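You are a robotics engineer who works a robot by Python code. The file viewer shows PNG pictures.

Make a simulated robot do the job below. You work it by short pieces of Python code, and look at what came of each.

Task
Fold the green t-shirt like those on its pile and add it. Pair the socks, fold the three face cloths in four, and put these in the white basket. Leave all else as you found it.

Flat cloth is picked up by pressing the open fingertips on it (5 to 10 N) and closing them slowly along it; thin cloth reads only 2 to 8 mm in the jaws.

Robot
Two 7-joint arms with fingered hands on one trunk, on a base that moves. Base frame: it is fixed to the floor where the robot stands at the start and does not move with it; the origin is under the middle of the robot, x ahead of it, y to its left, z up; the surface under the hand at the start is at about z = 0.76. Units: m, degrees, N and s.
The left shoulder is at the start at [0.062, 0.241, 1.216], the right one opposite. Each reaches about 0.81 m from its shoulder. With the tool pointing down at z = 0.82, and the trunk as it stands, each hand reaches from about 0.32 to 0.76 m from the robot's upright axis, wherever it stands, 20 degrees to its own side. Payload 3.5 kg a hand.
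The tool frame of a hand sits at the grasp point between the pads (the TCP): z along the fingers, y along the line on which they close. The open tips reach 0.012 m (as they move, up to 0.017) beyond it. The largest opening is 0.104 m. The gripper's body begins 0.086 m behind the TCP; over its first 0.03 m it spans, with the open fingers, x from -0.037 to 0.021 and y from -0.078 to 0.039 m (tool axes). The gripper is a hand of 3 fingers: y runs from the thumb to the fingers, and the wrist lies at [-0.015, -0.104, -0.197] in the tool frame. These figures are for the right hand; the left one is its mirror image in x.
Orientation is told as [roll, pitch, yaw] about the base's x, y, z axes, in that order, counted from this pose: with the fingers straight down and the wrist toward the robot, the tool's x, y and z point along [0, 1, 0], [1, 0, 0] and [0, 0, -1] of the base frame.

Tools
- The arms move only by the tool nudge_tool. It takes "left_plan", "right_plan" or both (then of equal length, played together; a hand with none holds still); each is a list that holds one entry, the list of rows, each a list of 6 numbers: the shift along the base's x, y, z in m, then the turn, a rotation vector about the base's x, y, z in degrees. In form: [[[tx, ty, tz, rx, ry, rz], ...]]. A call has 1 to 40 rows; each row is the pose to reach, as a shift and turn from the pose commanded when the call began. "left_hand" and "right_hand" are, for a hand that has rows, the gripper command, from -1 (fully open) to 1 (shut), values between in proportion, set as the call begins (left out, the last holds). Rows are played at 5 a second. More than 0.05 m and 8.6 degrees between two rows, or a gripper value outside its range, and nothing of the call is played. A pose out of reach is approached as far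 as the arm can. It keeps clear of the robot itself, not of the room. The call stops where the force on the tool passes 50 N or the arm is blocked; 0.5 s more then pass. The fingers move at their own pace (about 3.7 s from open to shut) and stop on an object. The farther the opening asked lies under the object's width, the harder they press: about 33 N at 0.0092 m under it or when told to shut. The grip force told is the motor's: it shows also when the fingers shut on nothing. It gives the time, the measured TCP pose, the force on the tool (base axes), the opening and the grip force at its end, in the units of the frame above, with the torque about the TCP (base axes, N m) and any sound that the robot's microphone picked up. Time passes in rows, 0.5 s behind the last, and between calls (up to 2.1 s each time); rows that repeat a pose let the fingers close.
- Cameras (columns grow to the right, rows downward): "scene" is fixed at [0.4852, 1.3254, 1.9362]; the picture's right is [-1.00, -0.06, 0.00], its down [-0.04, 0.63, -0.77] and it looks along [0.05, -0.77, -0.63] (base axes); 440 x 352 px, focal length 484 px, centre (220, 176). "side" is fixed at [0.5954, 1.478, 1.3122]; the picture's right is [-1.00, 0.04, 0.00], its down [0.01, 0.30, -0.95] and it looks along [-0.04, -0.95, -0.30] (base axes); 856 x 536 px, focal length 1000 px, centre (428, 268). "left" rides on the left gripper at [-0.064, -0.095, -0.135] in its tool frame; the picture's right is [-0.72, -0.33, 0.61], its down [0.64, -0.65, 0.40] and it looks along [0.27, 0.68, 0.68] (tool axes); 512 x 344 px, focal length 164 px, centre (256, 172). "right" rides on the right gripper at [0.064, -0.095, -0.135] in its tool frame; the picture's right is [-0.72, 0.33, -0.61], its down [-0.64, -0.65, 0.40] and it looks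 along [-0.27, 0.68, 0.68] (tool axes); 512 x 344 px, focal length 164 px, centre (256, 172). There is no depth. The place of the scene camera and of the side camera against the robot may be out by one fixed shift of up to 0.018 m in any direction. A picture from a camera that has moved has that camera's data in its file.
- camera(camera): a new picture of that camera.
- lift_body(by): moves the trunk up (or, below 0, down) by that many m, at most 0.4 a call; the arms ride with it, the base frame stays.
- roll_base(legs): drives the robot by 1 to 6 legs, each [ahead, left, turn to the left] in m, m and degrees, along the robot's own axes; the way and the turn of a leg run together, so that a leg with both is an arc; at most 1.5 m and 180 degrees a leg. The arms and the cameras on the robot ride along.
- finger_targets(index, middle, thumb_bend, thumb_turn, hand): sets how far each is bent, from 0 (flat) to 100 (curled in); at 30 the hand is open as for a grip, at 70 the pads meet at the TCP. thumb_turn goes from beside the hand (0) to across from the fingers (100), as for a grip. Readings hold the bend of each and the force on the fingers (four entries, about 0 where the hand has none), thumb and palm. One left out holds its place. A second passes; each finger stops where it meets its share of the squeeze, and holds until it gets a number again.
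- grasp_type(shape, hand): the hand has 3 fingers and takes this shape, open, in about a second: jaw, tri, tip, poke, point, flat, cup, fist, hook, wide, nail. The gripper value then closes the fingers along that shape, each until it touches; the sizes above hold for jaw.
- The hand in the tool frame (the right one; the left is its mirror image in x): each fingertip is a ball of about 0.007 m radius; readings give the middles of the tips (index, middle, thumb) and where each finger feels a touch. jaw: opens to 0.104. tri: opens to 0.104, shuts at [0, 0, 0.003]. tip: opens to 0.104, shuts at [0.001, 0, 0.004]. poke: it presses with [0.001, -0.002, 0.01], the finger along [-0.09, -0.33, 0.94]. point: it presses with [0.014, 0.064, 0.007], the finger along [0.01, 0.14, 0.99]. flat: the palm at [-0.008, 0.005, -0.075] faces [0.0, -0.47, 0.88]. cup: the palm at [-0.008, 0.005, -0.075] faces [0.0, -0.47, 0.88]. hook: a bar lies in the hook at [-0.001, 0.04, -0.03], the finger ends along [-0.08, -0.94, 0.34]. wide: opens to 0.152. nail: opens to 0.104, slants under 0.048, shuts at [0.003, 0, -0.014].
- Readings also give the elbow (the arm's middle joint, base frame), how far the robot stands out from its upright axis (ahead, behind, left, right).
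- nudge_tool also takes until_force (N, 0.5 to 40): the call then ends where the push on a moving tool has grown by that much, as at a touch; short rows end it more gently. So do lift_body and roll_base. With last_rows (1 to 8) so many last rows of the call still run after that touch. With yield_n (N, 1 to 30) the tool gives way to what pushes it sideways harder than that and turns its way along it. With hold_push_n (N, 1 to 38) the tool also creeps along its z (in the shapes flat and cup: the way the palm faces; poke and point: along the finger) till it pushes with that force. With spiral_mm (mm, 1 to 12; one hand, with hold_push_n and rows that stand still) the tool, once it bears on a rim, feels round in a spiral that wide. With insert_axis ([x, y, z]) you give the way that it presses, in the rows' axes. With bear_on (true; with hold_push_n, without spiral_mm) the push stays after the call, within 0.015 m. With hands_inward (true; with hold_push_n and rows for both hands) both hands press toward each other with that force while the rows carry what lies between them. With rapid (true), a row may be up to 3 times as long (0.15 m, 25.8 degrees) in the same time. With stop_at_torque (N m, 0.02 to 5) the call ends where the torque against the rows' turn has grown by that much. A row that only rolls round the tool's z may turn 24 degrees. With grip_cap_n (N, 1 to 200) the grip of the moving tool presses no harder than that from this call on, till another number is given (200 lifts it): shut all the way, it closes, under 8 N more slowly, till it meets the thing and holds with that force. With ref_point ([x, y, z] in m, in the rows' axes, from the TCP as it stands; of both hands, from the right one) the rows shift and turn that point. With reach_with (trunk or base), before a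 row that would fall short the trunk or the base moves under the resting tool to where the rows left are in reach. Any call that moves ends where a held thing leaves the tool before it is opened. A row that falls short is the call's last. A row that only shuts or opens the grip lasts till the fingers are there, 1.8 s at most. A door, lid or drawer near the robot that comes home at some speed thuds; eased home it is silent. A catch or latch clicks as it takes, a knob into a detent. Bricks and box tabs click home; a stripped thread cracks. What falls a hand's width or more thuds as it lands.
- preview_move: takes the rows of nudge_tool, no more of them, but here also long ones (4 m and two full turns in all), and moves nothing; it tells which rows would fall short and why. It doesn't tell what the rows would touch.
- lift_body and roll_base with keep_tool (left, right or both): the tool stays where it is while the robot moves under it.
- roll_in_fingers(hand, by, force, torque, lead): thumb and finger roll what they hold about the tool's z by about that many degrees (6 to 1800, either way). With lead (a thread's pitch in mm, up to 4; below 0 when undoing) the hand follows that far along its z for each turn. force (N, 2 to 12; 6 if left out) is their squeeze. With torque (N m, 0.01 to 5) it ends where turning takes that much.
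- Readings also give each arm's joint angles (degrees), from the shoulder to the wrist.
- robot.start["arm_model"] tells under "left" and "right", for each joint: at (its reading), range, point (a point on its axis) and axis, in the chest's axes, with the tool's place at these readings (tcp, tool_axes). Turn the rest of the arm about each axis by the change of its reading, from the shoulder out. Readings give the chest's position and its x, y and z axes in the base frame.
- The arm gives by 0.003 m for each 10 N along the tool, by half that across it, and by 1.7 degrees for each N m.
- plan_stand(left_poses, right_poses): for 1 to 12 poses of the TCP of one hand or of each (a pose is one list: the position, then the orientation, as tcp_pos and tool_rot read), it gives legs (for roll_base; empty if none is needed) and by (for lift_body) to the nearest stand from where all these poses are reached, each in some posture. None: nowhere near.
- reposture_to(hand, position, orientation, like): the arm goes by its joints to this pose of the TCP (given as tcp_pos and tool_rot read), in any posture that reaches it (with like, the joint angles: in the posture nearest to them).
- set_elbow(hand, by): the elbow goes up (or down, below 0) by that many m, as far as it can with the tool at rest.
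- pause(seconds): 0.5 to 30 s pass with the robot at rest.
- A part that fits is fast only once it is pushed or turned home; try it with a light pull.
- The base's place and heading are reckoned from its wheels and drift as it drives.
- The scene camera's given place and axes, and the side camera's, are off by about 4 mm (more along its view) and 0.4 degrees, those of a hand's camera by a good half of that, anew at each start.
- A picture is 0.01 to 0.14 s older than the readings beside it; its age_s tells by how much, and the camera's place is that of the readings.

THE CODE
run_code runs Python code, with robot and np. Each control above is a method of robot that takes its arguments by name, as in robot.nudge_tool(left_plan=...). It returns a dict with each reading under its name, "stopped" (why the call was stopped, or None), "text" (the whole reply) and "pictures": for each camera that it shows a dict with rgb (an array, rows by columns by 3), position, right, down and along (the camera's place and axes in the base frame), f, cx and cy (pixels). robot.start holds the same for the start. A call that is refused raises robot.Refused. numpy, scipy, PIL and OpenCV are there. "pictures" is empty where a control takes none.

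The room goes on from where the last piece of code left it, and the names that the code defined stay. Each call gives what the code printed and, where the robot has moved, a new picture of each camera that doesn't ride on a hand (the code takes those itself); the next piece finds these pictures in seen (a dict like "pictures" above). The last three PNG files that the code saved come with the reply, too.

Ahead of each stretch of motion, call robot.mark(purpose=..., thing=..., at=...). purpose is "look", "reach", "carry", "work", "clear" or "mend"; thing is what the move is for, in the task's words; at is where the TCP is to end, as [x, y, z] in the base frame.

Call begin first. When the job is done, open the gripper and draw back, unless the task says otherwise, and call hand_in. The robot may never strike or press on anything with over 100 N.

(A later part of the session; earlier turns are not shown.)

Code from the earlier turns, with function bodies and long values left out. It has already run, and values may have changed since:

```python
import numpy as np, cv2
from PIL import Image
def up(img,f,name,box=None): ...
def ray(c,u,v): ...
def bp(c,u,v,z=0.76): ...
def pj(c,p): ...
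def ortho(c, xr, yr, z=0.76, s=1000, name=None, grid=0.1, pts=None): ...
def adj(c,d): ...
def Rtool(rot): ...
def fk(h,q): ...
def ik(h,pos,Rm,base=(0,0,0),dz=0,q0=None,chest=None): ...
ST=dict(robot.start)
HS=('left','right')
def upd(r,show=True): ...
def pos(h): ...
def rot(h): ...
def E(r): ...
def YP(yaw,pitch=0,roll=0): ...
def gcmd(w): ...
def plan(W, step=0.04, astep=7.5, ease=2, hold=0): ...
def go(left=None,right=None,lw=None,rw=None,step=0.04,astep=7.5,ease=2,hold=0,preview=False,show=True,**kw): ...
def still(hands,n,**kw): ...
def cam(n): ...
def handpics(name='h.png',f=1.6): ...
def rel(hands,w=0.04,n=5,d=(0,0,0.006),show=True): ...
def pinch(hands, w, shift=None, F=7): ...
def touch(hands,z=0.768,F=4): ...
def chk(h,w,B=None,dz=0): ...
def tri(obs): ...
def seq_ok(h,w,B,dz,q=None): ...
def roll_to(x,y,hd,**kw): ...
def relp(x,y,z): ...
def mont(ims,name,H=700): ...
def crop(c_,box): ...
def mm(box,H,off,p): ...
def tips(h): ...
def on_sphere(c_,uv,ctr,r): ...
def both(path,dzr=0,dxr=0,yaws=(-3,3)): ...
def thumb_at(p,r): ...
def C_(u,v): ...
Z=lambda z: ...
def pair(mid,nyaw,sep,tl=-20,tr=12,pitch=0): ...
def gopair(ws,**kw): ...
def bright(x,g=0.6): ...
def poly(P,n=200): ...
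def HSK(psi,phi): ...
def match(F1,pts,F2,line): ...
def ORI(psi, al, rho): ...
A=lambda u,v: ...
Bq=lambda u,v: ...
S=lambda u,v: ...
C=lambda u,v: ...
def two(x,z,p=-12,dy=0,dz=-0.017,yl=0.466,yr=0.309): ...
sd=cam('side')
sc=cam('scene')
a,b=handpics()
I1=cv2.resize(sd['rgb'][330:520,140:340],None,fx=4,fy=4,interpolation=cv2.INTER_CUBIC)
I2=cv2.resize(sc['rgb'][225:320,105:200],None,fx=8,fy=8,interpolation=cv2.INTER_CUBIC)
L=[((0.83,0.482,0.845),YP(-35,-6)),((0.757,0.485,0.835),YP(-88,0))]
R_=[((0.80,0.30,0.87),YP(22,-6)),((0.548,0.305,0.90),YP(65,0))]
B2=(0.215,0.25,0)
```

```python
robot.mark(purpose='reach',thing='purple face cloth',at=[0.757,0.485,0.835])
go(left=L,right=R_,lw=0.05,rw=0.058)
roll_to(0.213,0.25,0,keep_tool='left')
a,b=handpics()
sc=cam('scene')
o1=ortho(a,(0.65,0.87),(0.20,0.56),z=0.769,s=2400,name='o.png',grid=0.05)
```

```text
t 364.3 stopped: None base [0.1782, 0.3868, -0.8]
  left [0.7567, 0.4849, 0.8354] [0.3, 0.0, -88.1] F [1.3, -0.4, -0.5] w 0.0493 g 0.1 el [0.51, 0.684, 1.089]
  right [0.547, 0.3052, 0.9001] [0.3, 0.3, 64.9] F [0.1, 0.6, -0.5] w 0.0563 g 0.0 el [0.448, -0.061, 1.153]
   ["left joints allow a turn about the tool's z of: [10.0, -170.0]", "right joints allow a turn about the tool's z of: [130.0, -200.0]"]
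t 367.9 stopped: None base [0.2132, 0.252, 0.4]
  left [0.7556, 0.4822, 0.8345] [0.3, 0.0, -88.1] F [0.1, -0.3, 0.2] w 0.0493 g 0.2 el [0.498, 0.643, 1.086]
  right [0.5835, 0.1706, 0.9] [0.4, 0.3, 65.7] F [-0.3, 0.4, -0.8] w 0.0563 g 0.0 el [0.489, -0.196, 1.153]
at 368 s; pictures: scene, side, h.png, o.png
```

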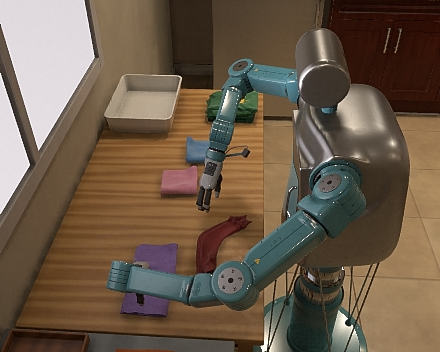

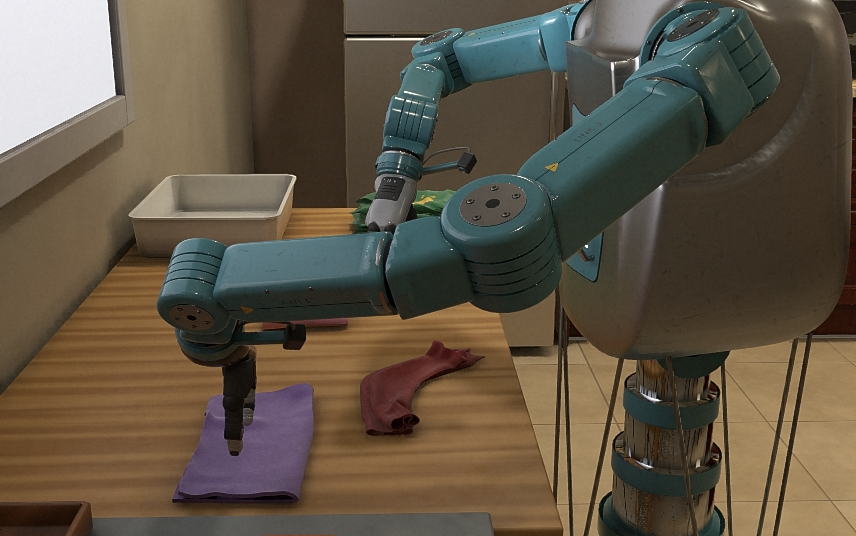

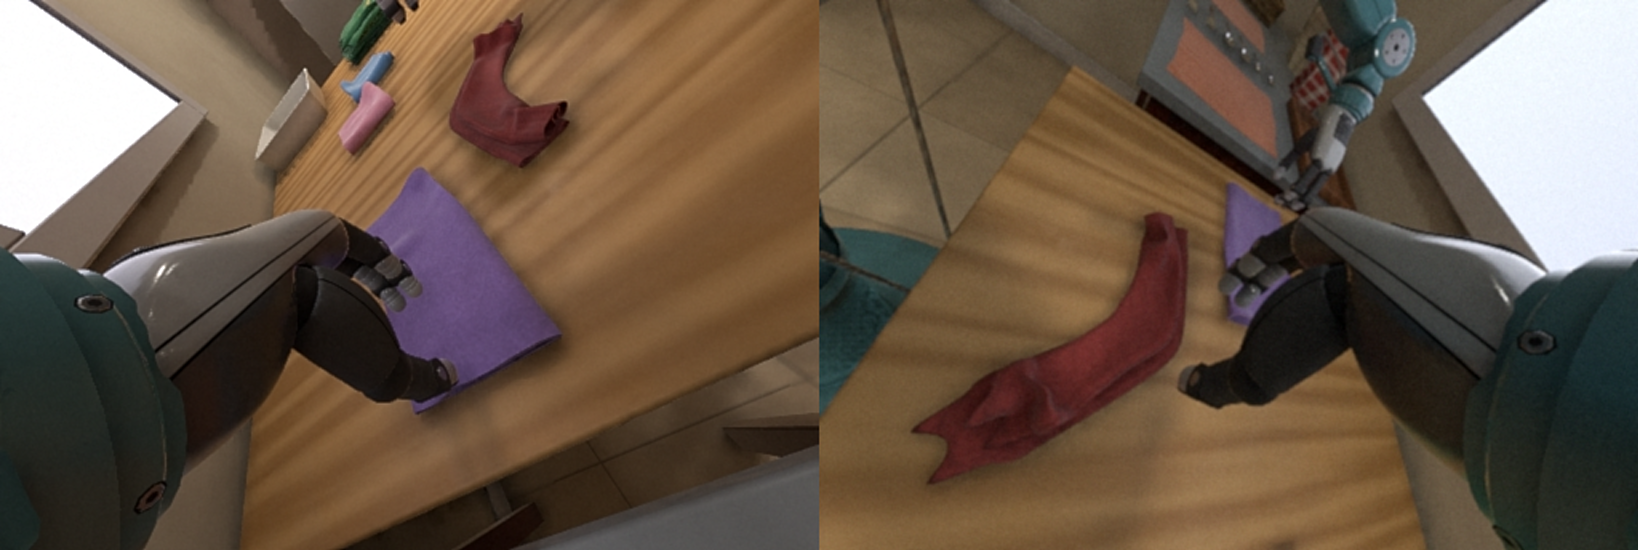

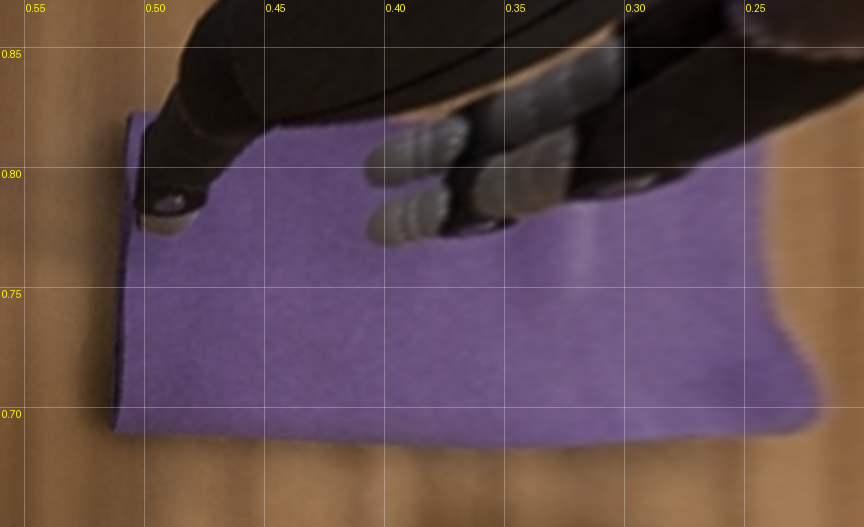

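```python
robot.mark(purpose='reach',thing='purple face cloth',at=[0.756,0.468,0.777])
go(left=[((0.756,0.470,0.80),YP(-88,0)),((0.756,0.468,0.786),None)],step=0.02)
touch(['left'])
still(['left'],2,hold_push_n=10)
pinch(['left'],0.05,{'left':(0,-0.008,0)},F=10)
a,b=handpics()
sd=cam('side'); up(bright(sd['rgb'][370:520,150:340]),6,'s.png')
```

```text
t 369.3 stopped: None base [0.2132, 0.2519, 0.4]
  left [0.7557, 0.4681, 0.7856] [0.3, 0.0, -88.1] F [-0.3, -0.8, -0.4] w 0.0493 g 0.1 el [0.503, 0.615, 1.066]
  right [0.5836, 0.1705, 0.9] [0.4, 0.3, 65.7] F [-0.1, 0.6, -0.9] w 0.0563 g 0.0 el [0.489, -0.196, 1.153]
   ["left joints allow a turn about the tool's z of: [10.0, -200.0]"]
t 370.6 stopped: stopped in row 4 (left hand): the force on the tool changed by as much as was asked; the commanded pose now lies on the row's line, as far along as the tool got base [0.2132, 0.2519, 0.4]
  left [0.756, 0.4674, 0.778] [0.4, 0.0, -88.1] F [1.1, 0.1, 2.1] w 0.0497 g 0.1 el [0.504, 0.609, 1.063]
  right [0.5833, 0.1704, 0.9] [0.4, 0.3, 65.7] F [-0.4, 0.2, -0.7] w 0.0563 g 0.0 el [0.489, -0.197, 1.153]
   ["left joints allow a turn about the tool's z of: [10.0, -200.0]", "stopped in row 4 (left hand): the force on the tool changed by as much as was asked; the commanded pose now lies on the row's line, as far along as the tool got"]
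t 371.3 stopped: None base [0.2131, 0.2519, 0.4]
  left [0.7563, 0.4675, 0.7765] [0.4, -0.1, -88.1] F [-1.0, 0.9, 8.9] w 0.0497 g 0.0 el [0.504, 0.607, 1.063]
  right [0.5831, 0.1704, 0.9003] [0.3, 0.3, 65.7] F [-0.4, 0.4, -0.5] w 0.0563 g 0.1 el [0.489, -0.196, 1.153]
   ["left joints allow a turn about the tool's z of: [10.0, -200.0]"]
t 376.0 stopped: None base [0.2132, 0.2519, 0.4]
  left [0.7575, 0.461, 0.7762] [0.4, 0.0, -88.0] F [0.5, 3.2, 10.4] w 0.001 g 33.2 el [0.506, 0.604, 1.062]
  right [0.5831, 0.1705, 0.9003] [0.4, 0.3, 65.7] F [-0.4, 0.6, -0.5] w 0.0563 g 0.0 el [0.489, -0.197, 1.153]
   ["left joints allow a turn about the tool's z of: [10.0, -200.0]"]
at 376 s; pictures: scene, side, h.png, s.png
```

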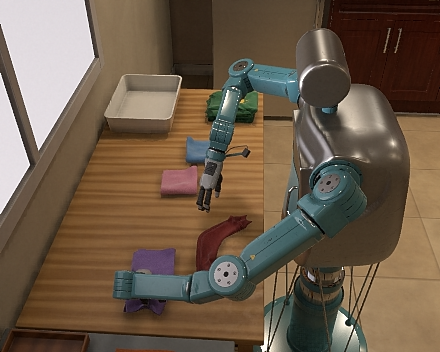

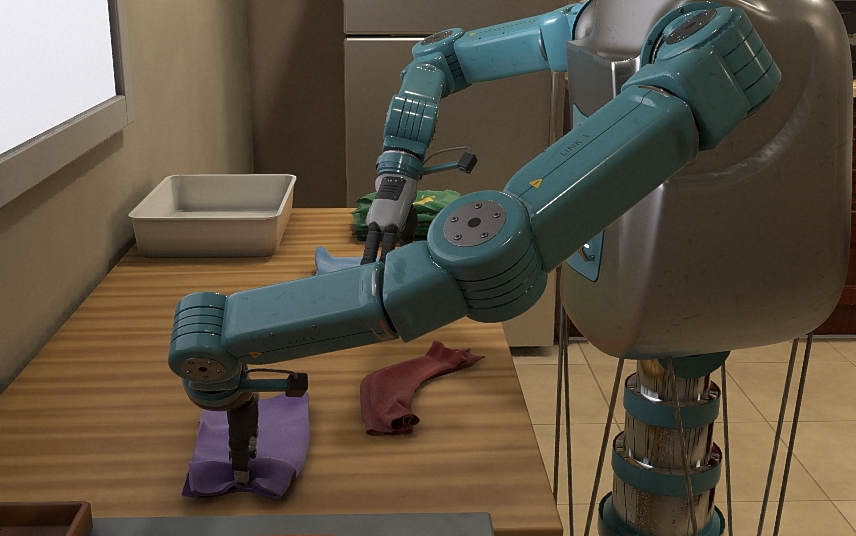

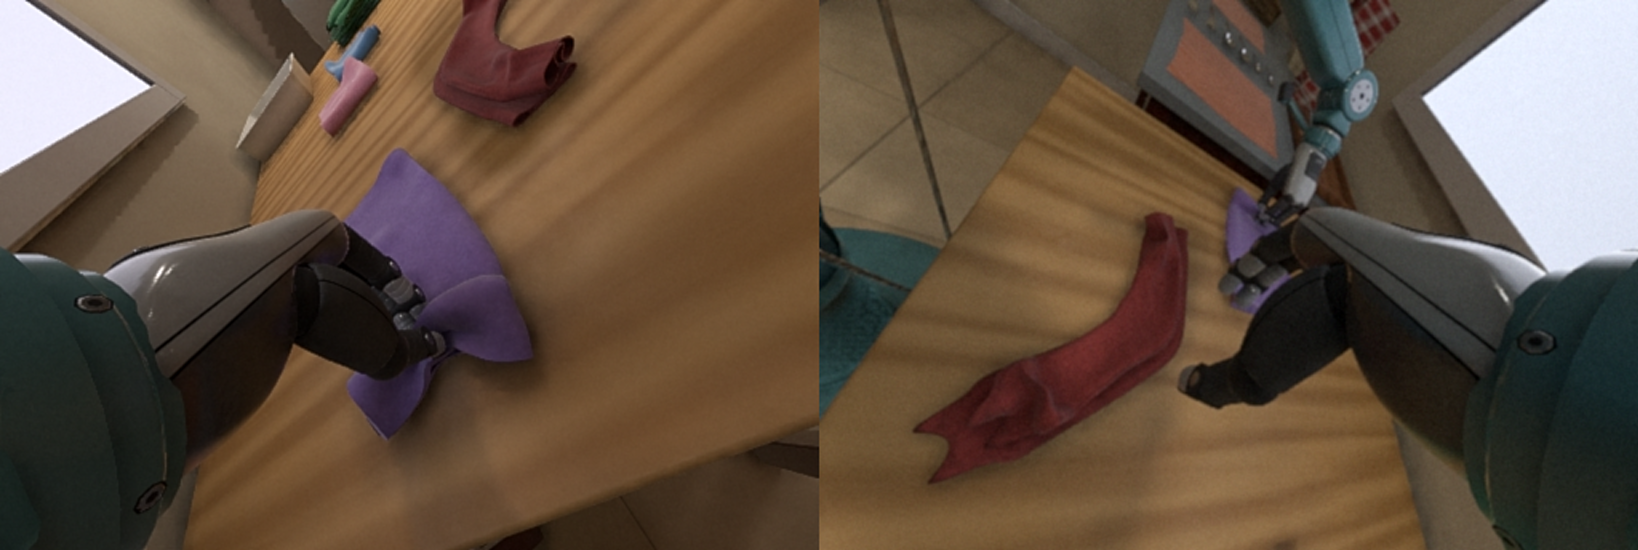

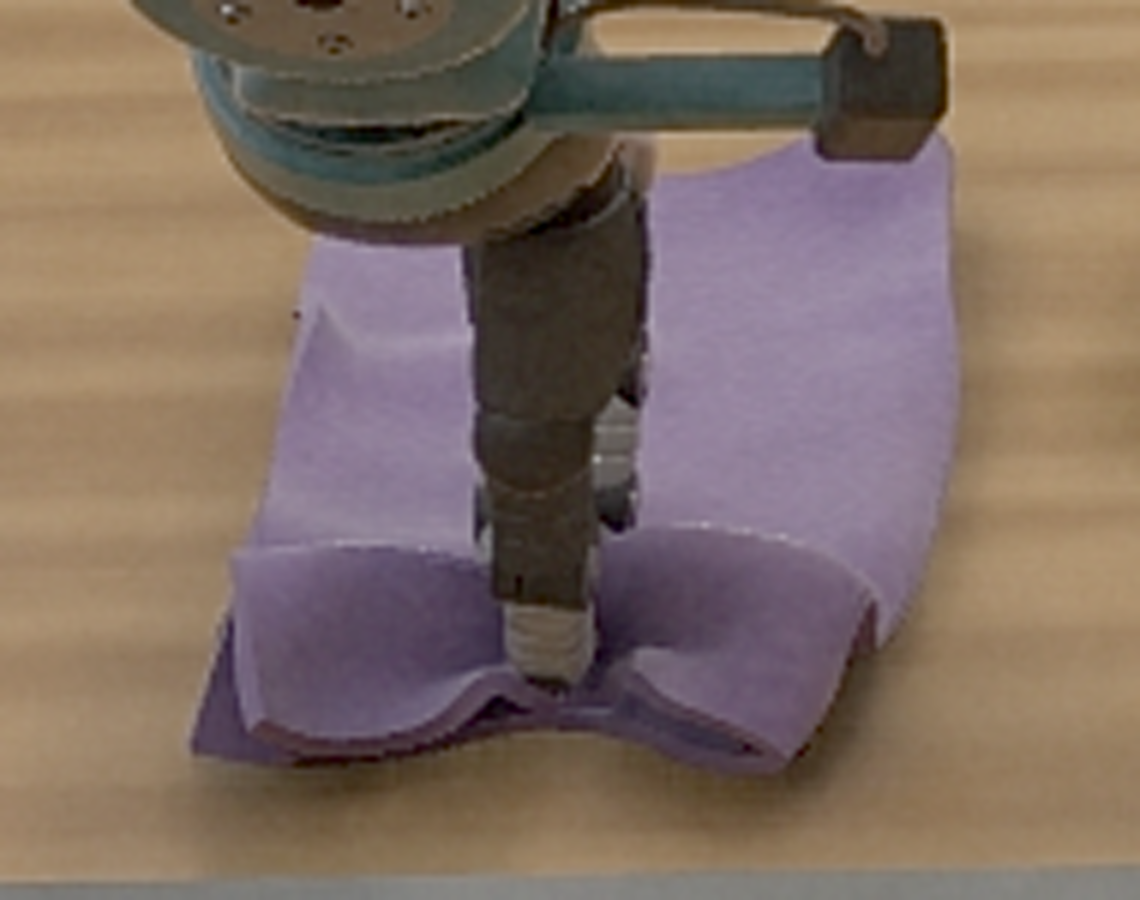

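```python
sc=cam('scene')
ortho(sc,(0.65,0.87),(0.20,0.56),z=0.769,s=2400,name='o.png',grid=0.05)
print(bp(sd,150+660/6,370+178/6,0.769))
```

```text
[0.76258101 0.26734689 0.769     ]
at 376 s; pictures: o.png
```

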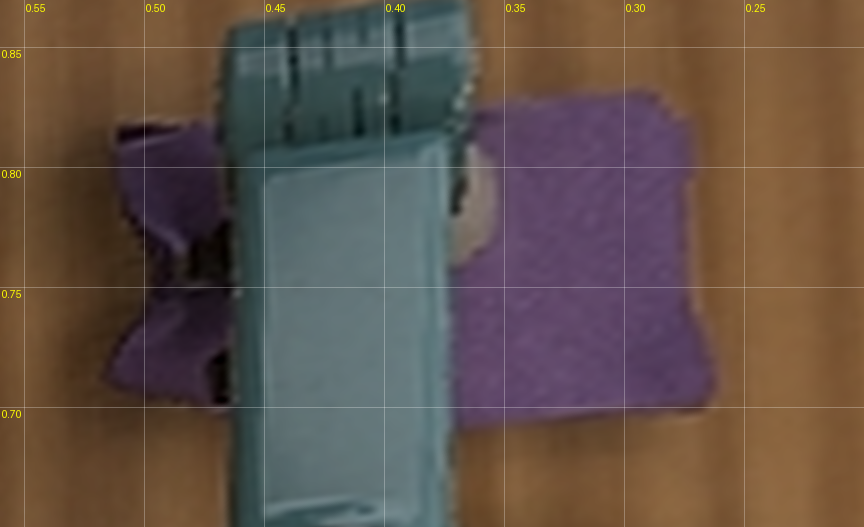

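```python
robot.mark(purpose='work',thing='purple face cloth',at=[0.762,0.343,0.804])
w=[((0.758,0.452,0.805),YP(-88,0)),((0.759,0.425,0.832),YP(-88,4)),((0.760,0.385,0.834),YP(-88,12)),((0.761,0.355,0.817),YP(-88,20)),((0.762,0.343,0.804),YP(-88,25))]
go(left=w,step=0.014,astep=4,preview=True)
go(left=w,step=0.014,astep=4)
a=cam('left'); sd=cam('side'); a1=a; sd1=sd
print(ST['left_gripper_width'])
up(bright(sd['rgb'][350:500,150:340]),6,'s.png')
ortho(a,(0.65,0.87),(0.20,0.56),z=0.772,s=2400,name='o.png',grid=0.05)
```

```text
14 rows every row is in reach
left fingertips at the last pose, as now bent (base frame): [[0.755, 0.338, 0.793], [0.77, 0.339, 0.793], [0.759, 0.356, 0.802]]
t 379.3 stopped: None base [0.2132, 0.2519, 0.4]
  left [0.7603, 0.3416, 0.7992] [-0.2, 24.9, -87.8] F [1.1, -0.4, 0.4] w 0.0 g 33.2 el [0.547, 0.5, 1.089]
  right [0.5836, 0.1706, 0.9001] [0.4, 0.3, 65.7] F [-0.5, 0.1, -0.6] w 0.0563 g 0.0 el [0.489, -0.196, 1.153]
   ["left joints allow a turn about the tool's z of: [10.0, -140.0]"]
0.0
at 379 s; pictures: scene, side, s.png, o.png
```

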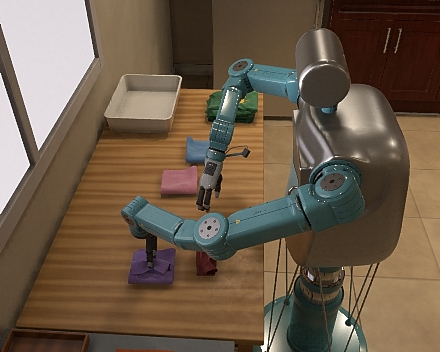

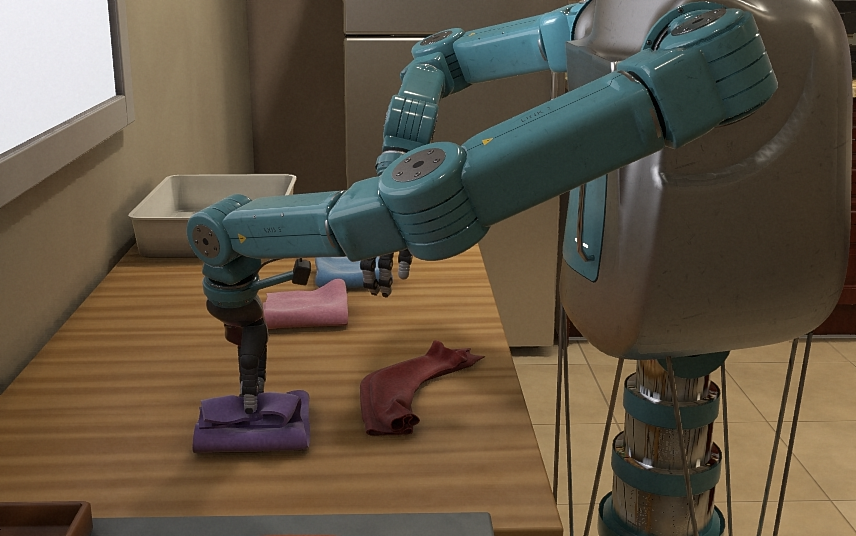

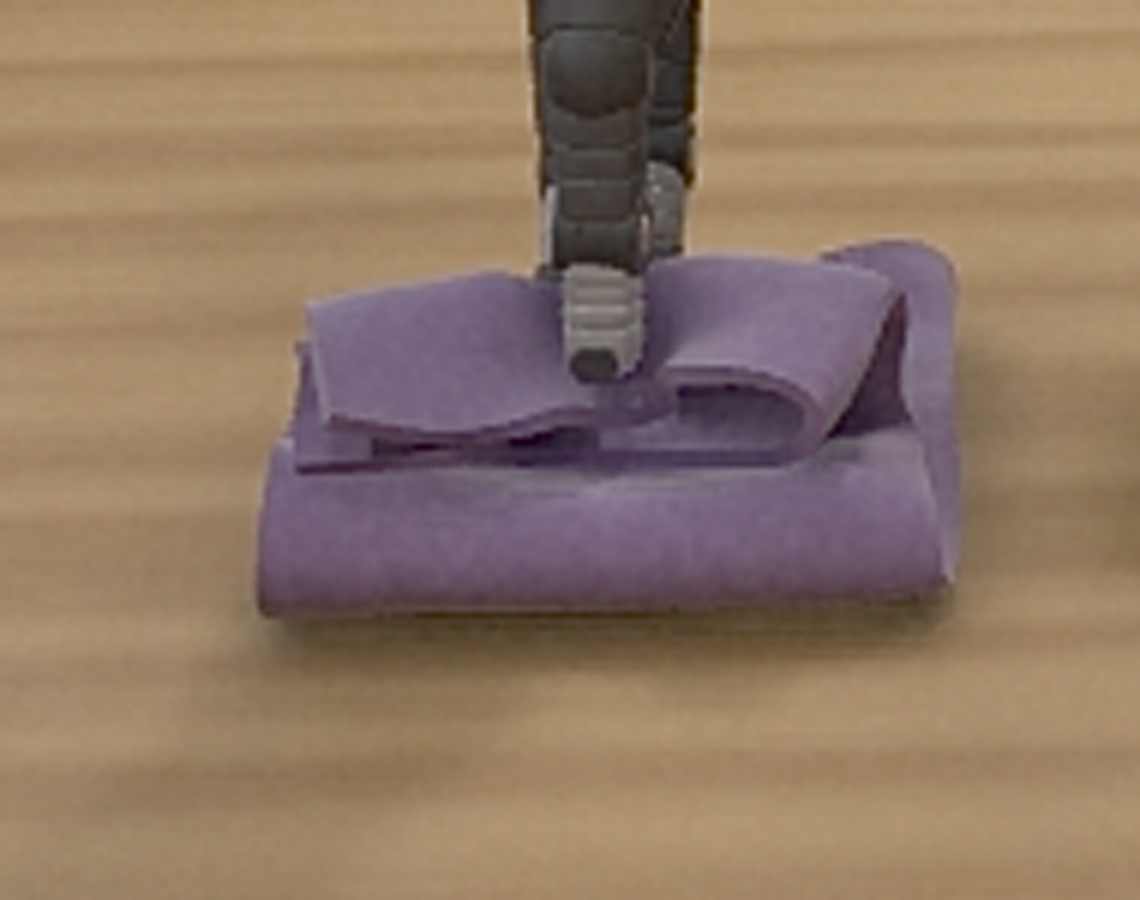

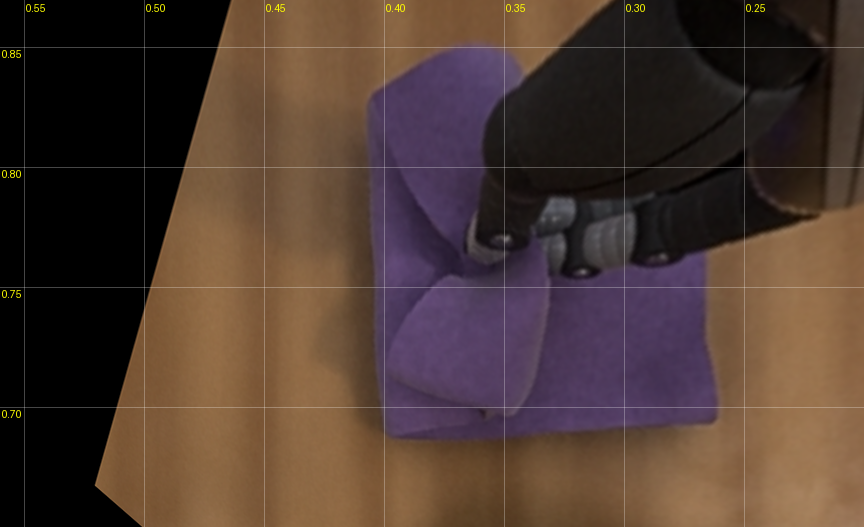

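```python
robot.mark(purpose='clear',thing='purple face cloth',at=[0.761,0.325,0.832])
go(left=[((0.761,0.33,0.814),YP(-88,20)),((0.761,0.325,0.832),YP(-88,8))],lw=0.06,step=0.006,astep=3,ease=0)
a,b=handpics()
sd=cam('side'); up(bright(sd['rgb'][350:500,150:340]),6,'s.png')
```

```text
t 381.3 stopped: None base [0.2132, 0.2519, 0.4]
  left [0.7612, 0.3253, 0.8317] [0.0, 7.9, -88.2] F [0.2, -0.5, -0.4] w 0.0616 g 0.1 el [0.538, 0.546, 1.085]
  right [0.5836, 0.1704, 0.9] [0.4, 0.3, 65.7] F [-0.2, -0.1, -0.4] w 0.0563 g 0.1 el [0.489, -0.196, 1.153]
   ["left joints allow a turn about the tool's z of: [20.0, -170.0]"]
at 381 s; pictures: scene, side, h.png, s.png
```

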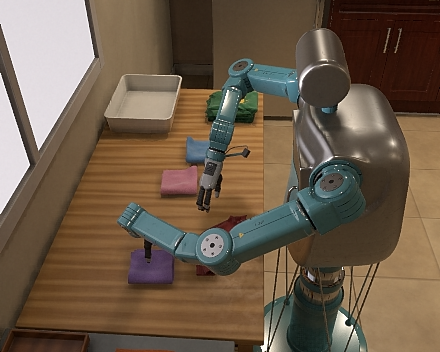

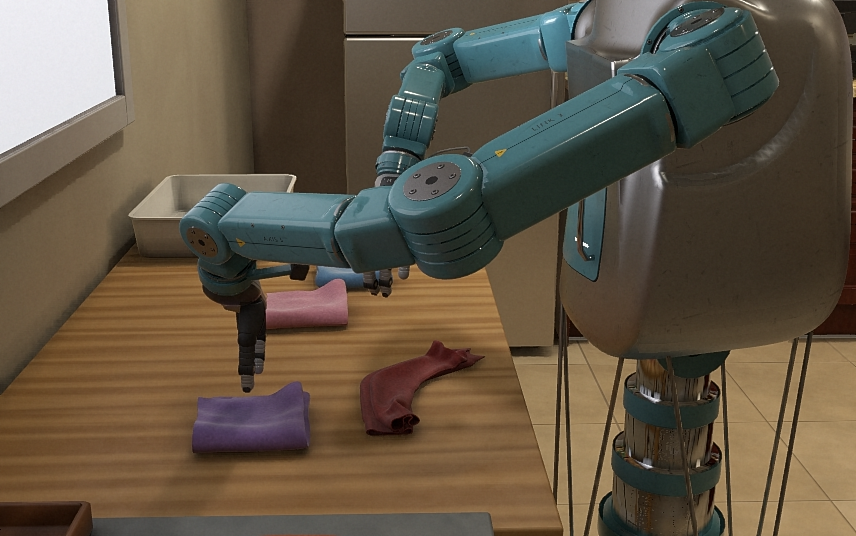

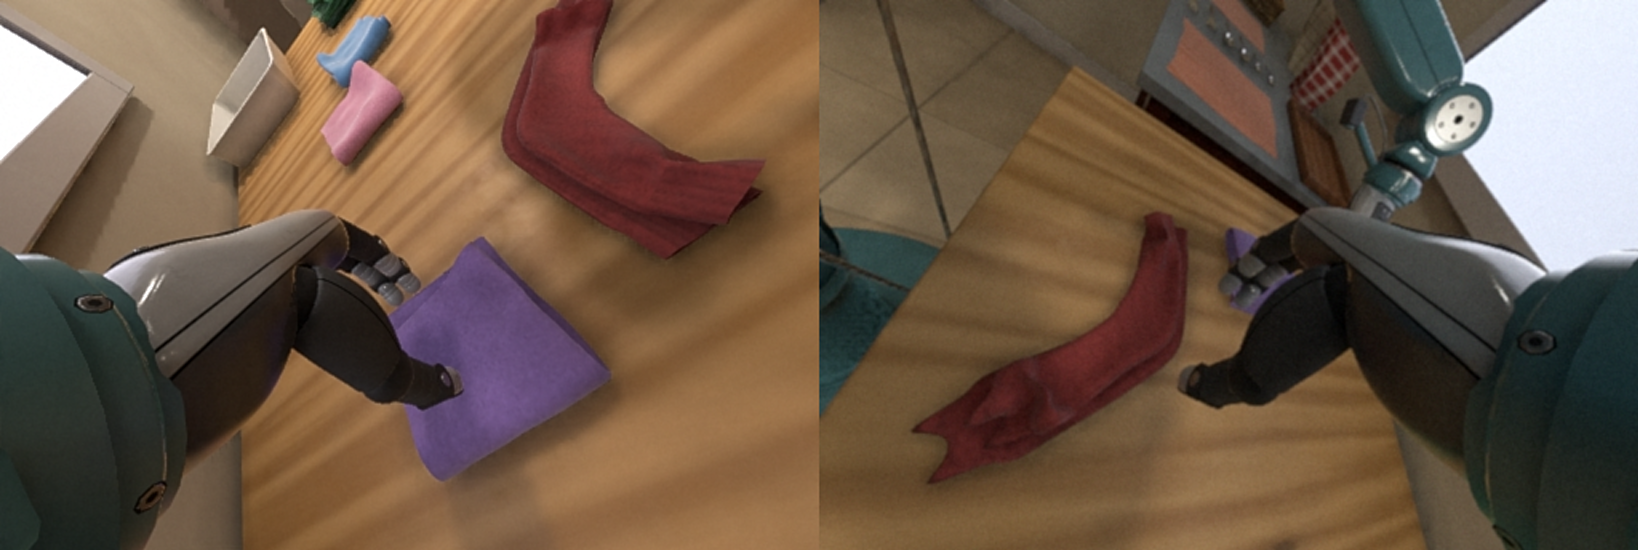

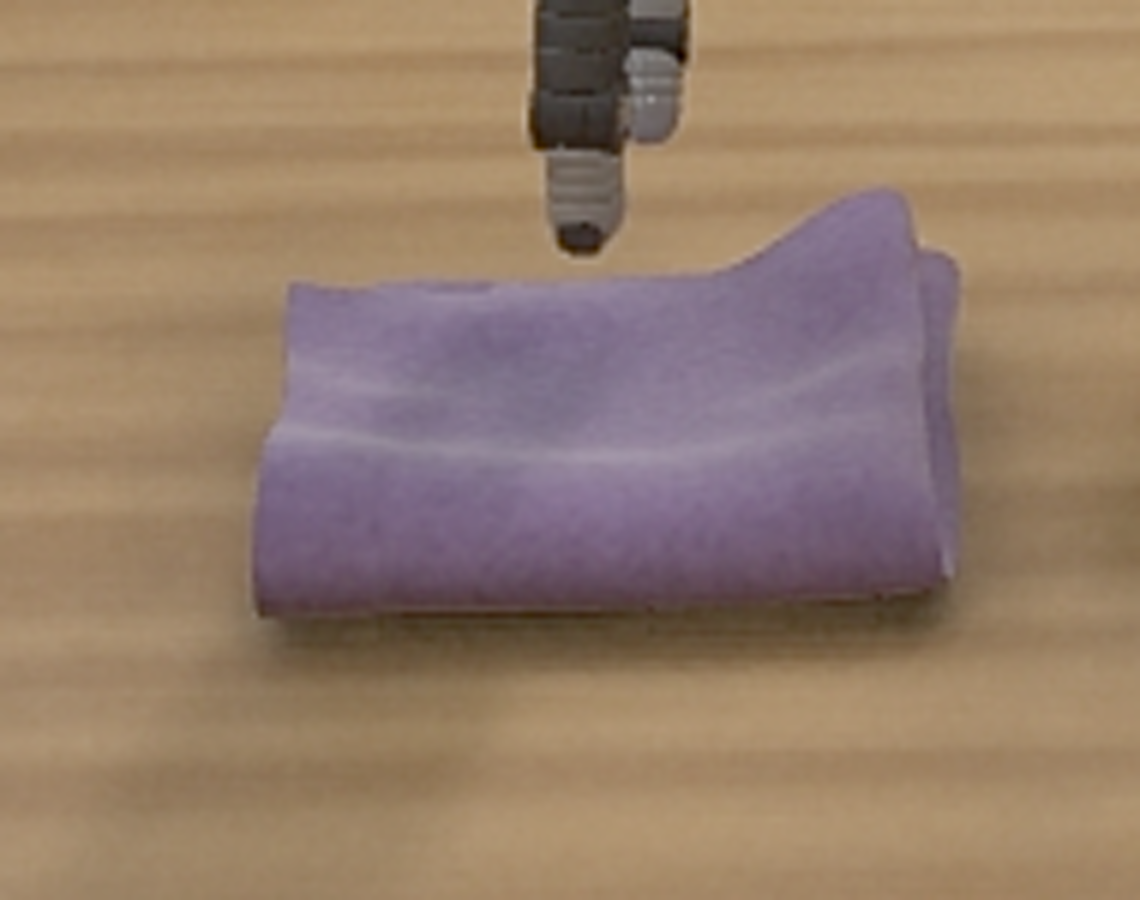

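```python
ortho(a,(0.42,0.86),(0.04,0.44),z=0.772,s=2000,name='o1.png',grid=0.05)
ortho(b,(0.42,0.86),(0.04,0.44),z=0.772,s=2000,name='o2.png',grid=0.05)
Image.fromarray(np.concatenate([np.array(Image.open('o1.png')),np.array(Image.open('o2.png'))],1)).save('o.png')
S=lambda u,v:(sd,(150+u/6,350+v/6))
print('spine near',tri([(a,(611/1.6,377/1.6)),S(950,530)]))
print('spine far',tri([(a,(438/1.6,480/1.6)),S(255,540)]))
sc=cam('scene')
ortho(sc,(0.76,1.14),(-0.82,-0.30),z=0.845,s=1800,name='a.png',grid=0.05)
```

```text
spine near (array([0.69  , 0.3989, 0.7785]), [np.float64(0.5), np.float64(0.4)])
spine far (array([0.8236, 0.4042, 0.7814]), [np.float64(0.8), np.float64(0.8)])
at 381 s; pictures: o2.png, o.png, a.png
```

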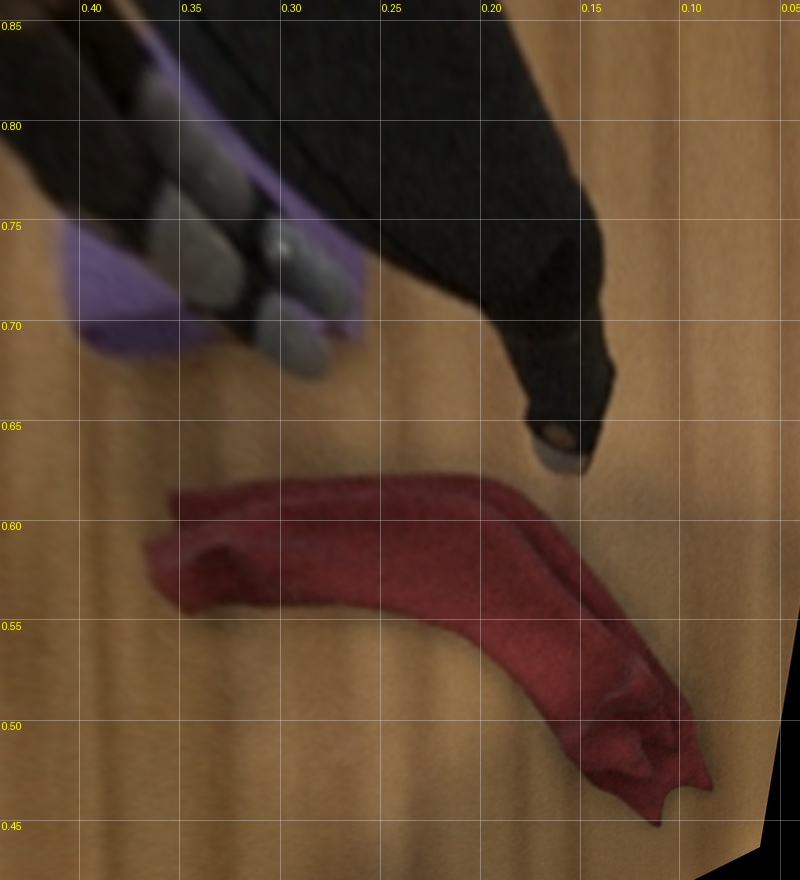

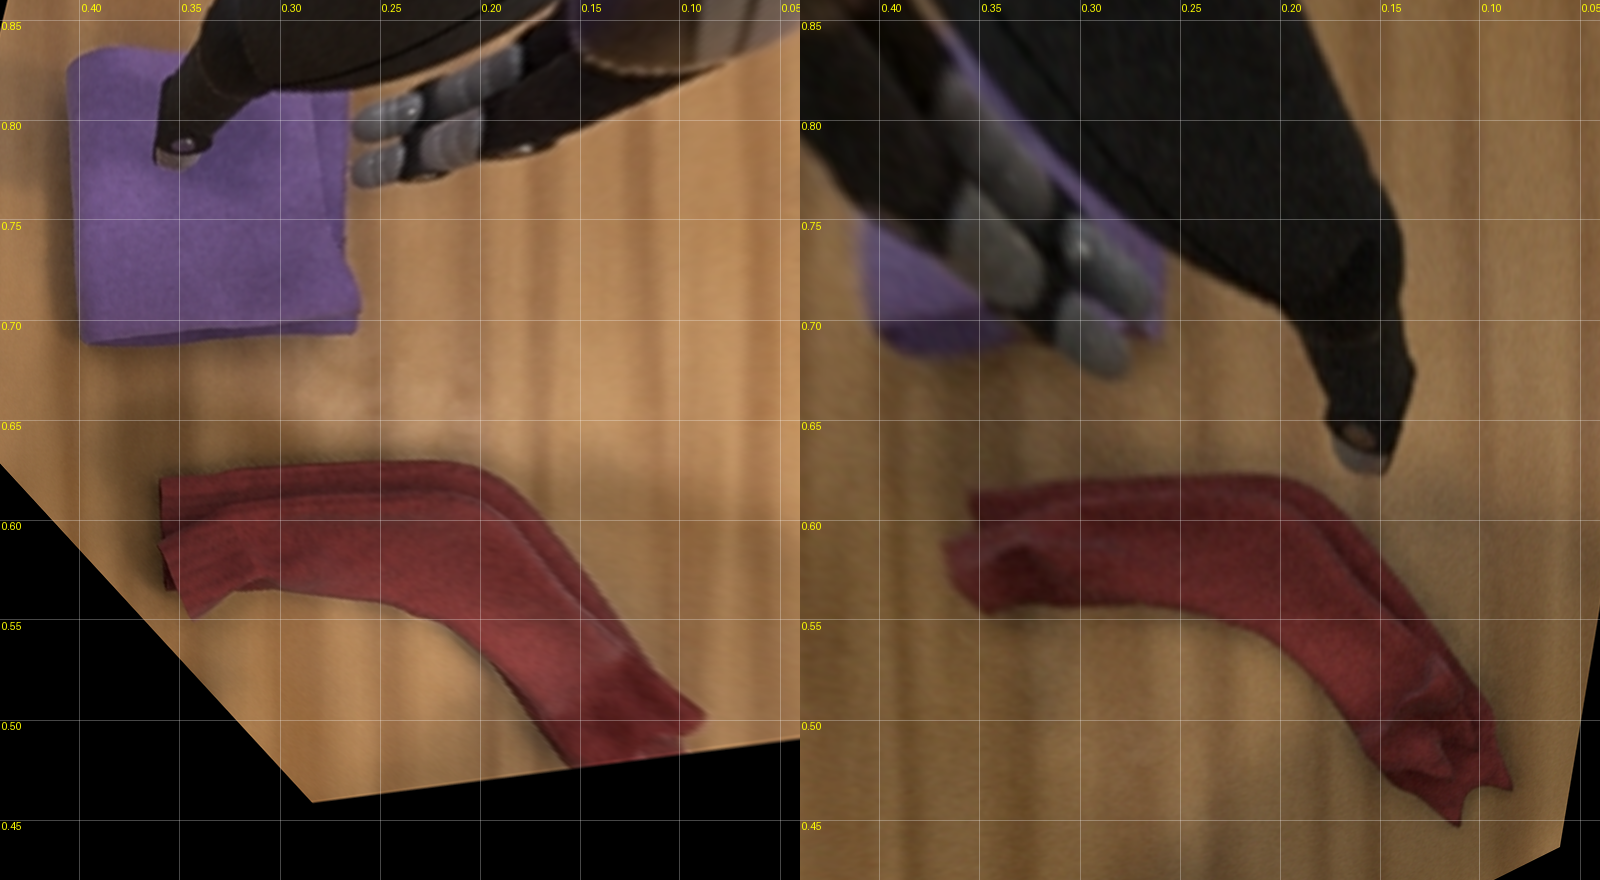

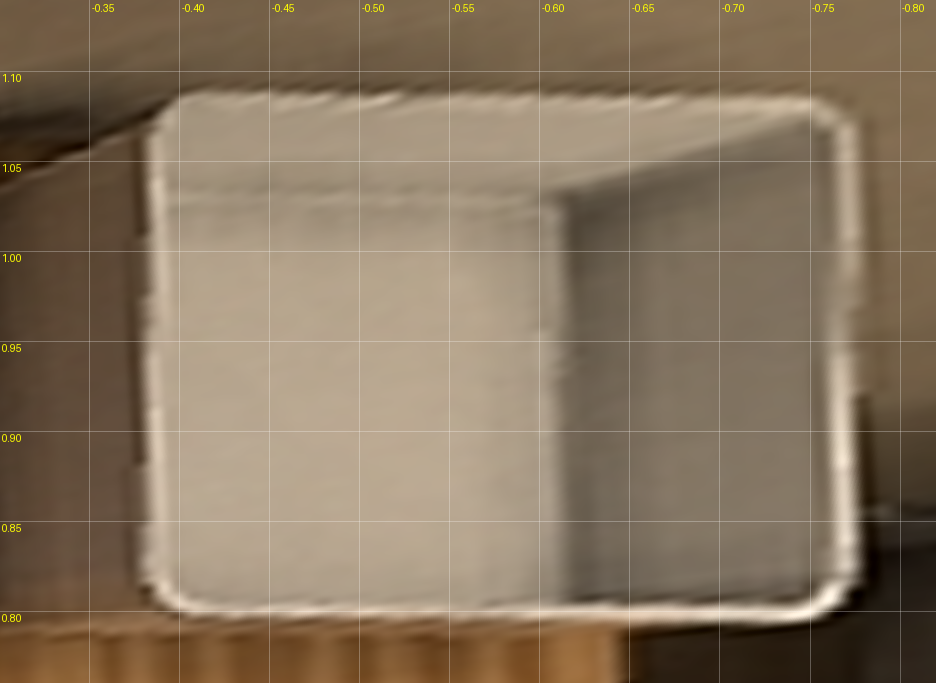

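```python
robot.mark(purpose='reach',thing='purple face cloth and socks',at=[0.753,0.389,0.779])
L=[((0.756,0.375,0.826),YP(-88,-8)),((0.753,0.390,0.805),YP(-88,-15)),((0.753,0.390,0.789),None)]
R_=[((0.580,0.195,0.84),YP(66,0)),((0.577,0.206,0.805),None),((0.577,0.206,0.789),None)]
go(left=L,right=R_,step=0.025,preview=True)
go(left=L,right=R_,lw=0.047,step=0.025)
touch(HS)
print(tips('left'),tips('right'))
a,b=handpics()
sd=cam('side'); up(bright(sd['rgb'][320:500,150:510]),4,'s.png')
```

```text
7 rows every row is in reach
left fingertips at the last pose, as now bent (base frame): [[0.748, 0.353, 0.795], [0.765, 0.354, 0.796], [0.752, 0.426, 0.777]]
right fingertips at the last pose, as now bent (base frame): [[0.586, 0.241, 0.785], [0.602, 0.234, 0.785], [0.562, 0.172, 0.786]]
t 383.1 stopped: None base [0.2132, 0.2519, 0.4]
  left [0.7523, 0.3898, 0.7893] [-0.1, -14.9, -87.8] F [0.1, -0.9, 0.3] w 0.0462 g 0.1 el [0.5, 0.584, 1.042]
  right [0.5768, 0.2063, 0.7887] [-0.1, 0.2, 65.8] F [-0.6, 0.0, 0.1] w 0.0563 g 0.0 el [0.491, -0.153, 1.078]
   ["left joints allow a turn about the tool's z of: [10.0, -40.0]", "right joints allow a turn about the tool's z of: [100.0, -20.0]"]
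t 384.4 stopped: stopped in row 4 (left hand): the force on the tool changed by as much as was asked; the commanded pose now lies on the row's line, as far along as the tool got base [0.2132, 0.2519, 0.4]
  left [0.7534, 0.3899, 0.7807] [0.0, -14.7, -87.8] F [0.4, 0.1, 0.6] w 0.0465 g 0.1 el [0.503, 0.575, 1.041]
  right [0.5766, 0.2059, 0.7802] [-0.1, 0.1, 65.7] F [0.0, 0.4, -0.9] w 0.0563 g 0.2 el [0.489, -0.151, 1.074]
   ["left joints allow a turn about the tool's z of: [10.0, -40.0]", "right joints allow a turn about the tool's z of: [120.0, -20.0]", "stopped in row 4 (left hand): the force on the tool changed by as much as was asked; the commanded pose now lies on the row's line, as far along as the tool got"]
[[0.74820802 0.35833138 0.78416782]
 [0.76560439 0.35876008 0.7844374 ]
 [0.75270176 0.42110073 0.76920536]] [[0.58590001 0.24130143 0.77562636]
 [0.60129363 0.23457102 0.77595533]
 [0.5611621  0.1719387  0.77716494]]
at 384 s; pictures: scene, side, h.png, s.png
```

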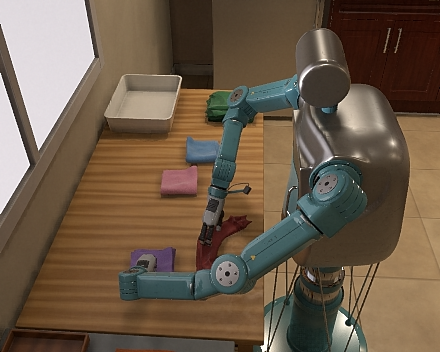

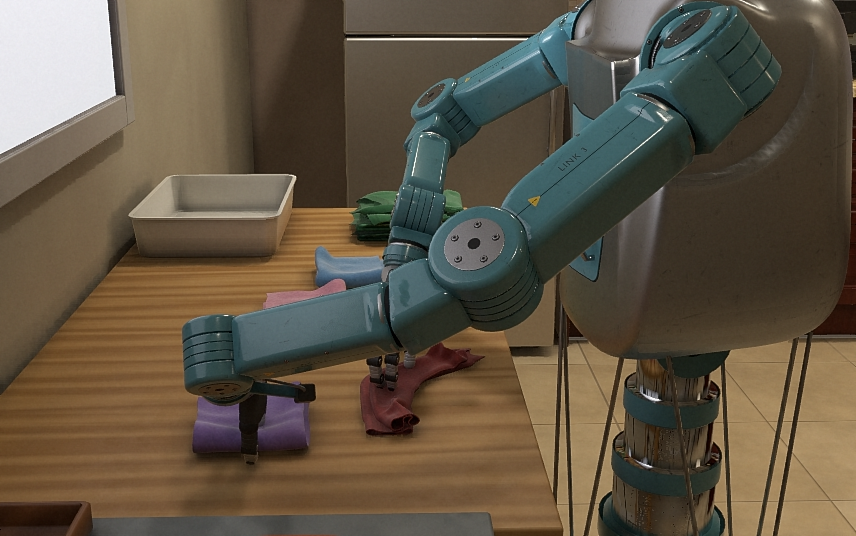

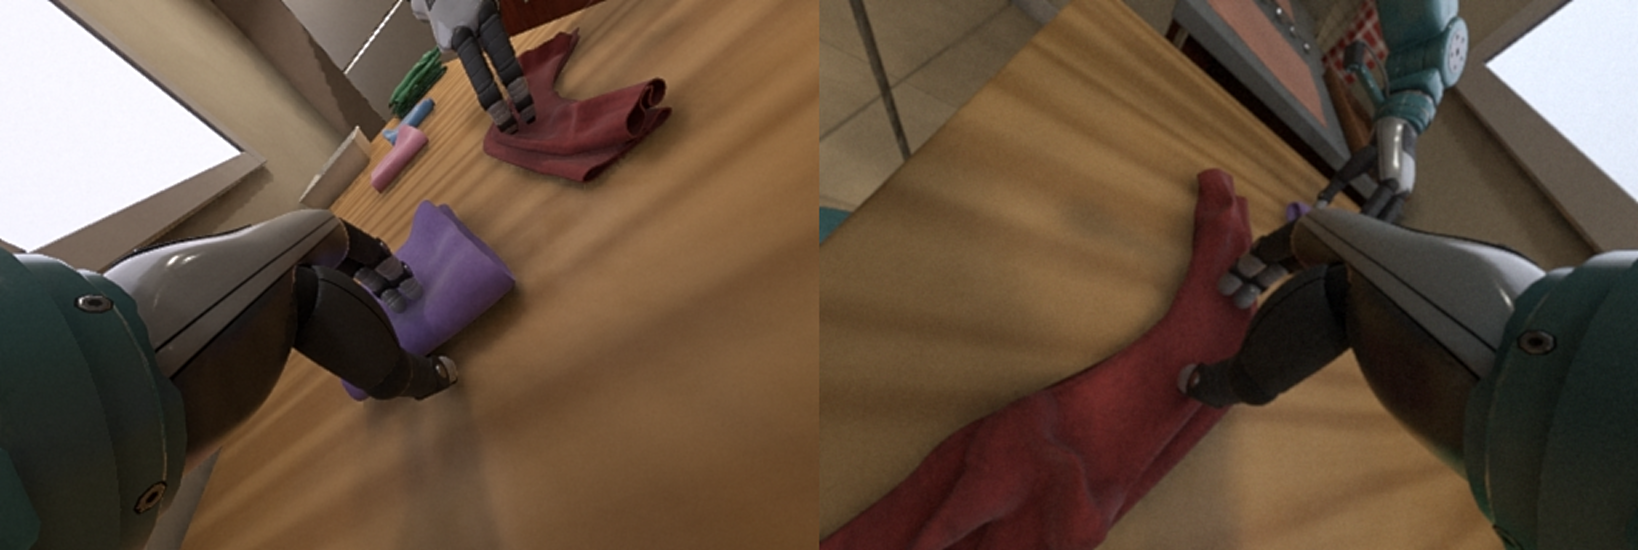

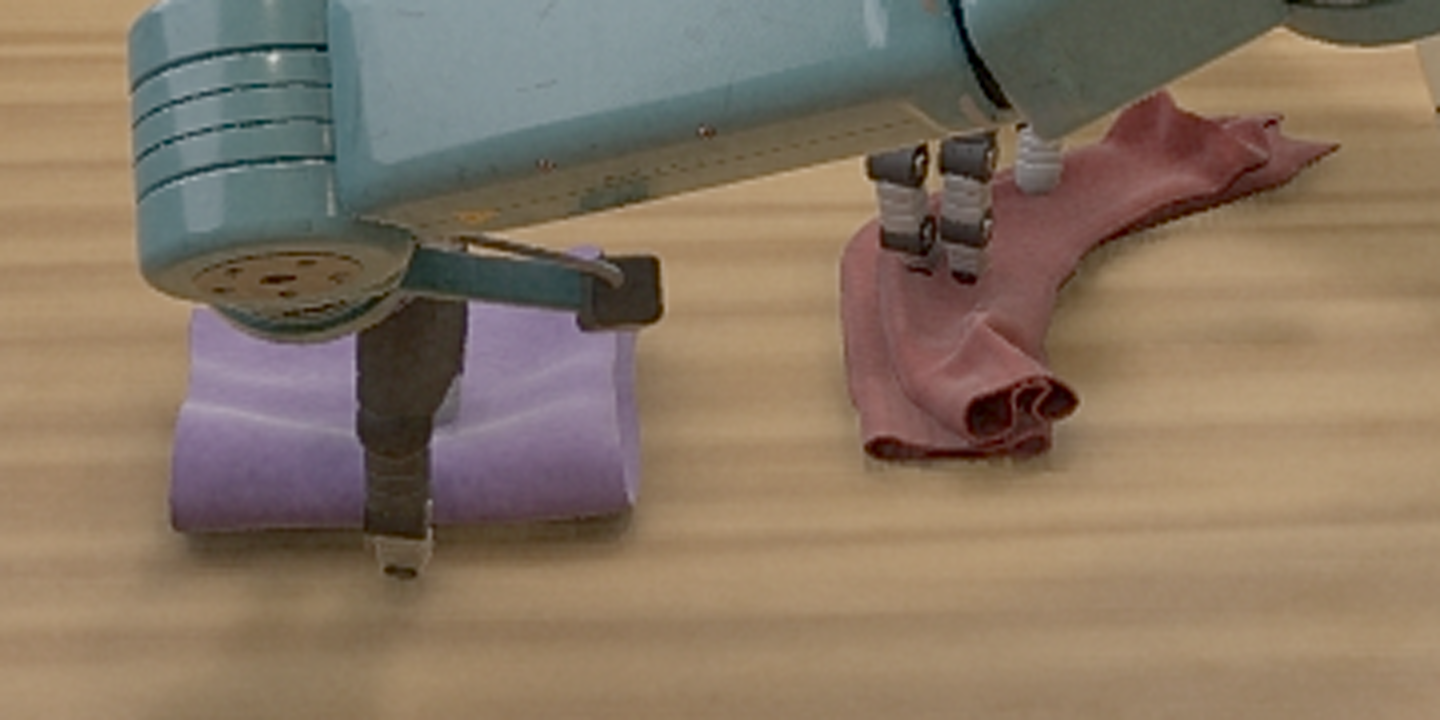

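```python
pinch(['left'],0.047,{'left':(0,-0.016,0)},F=5)
touch(['right'])
still(['right'],2,hold_push_n=10)
pinch(['right'],0.057,None,F=10)
a,b=handpics()
sd=cam('side'); up(bright(sd['rgb'][320:500,150:510]),4,'s.png')
```

```text
t 387.1 stopped: None base [0.2131, 0.2519, 0.4]
  left [0.7536, 0.3734, 0.7809] [0.0, -14.9, -87.8] F [0.2, 0.4, 5.1] w 0.0056 g 32.8 el [0.504, 0.569, 1.04]
  right [0.5765, 0.206, 0.7803] [-0.1, 0.1, 65.7] F [0.0, 0.3, -1.0] w 0.0563 g 0.1 el [0.489, -0.151, 1.074]
   ["left joints allow a turn about the tool's z of: [10.0, -40.0]"]
t 388.4 stopped: stopped in row 3 (right hand): the force on the tool changed by as much as was asked; the commanded pose now lies on the row's line, as far along as the tool got base [0.2132, 0.2519, 0.4]
  left [0.7545, 0.3731, 0.783] [0.1, -15.0, -87.7] F [0.5, -0.7, 3.2] w 0.001 g 32.9 el [0.503, 0.57, 1.04]
  right [0.5771, 0.206, 0.7749] [-0.1, 0.0, 65.7] F [-0.8, -0.2, 1.6] w 0.0567 g 0.0 el [0.488, -0.15, 1.071]
   ["right joints allow a turn about the tool's z of: [120.0, -20.0]", "stopped in row 3 (right hand): the force on the tool changed by as much as was asked; the commanded pose now lies on the row's line, as far along as the tool got"]
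t 389.3 stopped: None base [0.2132, 0.2519, 0.4]
  left [0.7545, 0.373, 0.7827] [0.1, -15.0, -87.7] F [0.1, -0.4, 3.5] w 0.001 g 32.5 el [0.504, 0.5689, 1.04]
  right [0.5774, 0.2066, 0.7742] [-0.2, -0.1, 65.7] F [-1.1, -0.8, 7.6] w 0.0595 g 0.1 el [0.487, -0.149, 1.07]
   ["right joints allow a turn about the tool's z of: [120.0, -20.0]"]
t 392.9 stopped: None base [0.2132, 0.2519, 0.4]
  left [0.7546, 0.3731, 0.7829] [0.1, -15.0, -87.7] F [0.2, -0.7, 3.1] w 0.001 g 32.7 el [0.504, 0.5689, 1.04]
  right [0.5765, 0.2072, 0.774] [-0.2, 0.1, 65.8] F [-0.4, -0.8, 8.0] w 0.0 g 33.4 el [0.488, -0.149, 1.07]
   ["right joints allow a turn about the tool's z of: [120.0, -20.0]"]
at 394 s; pictures: scene, side, h.png, s.png
```

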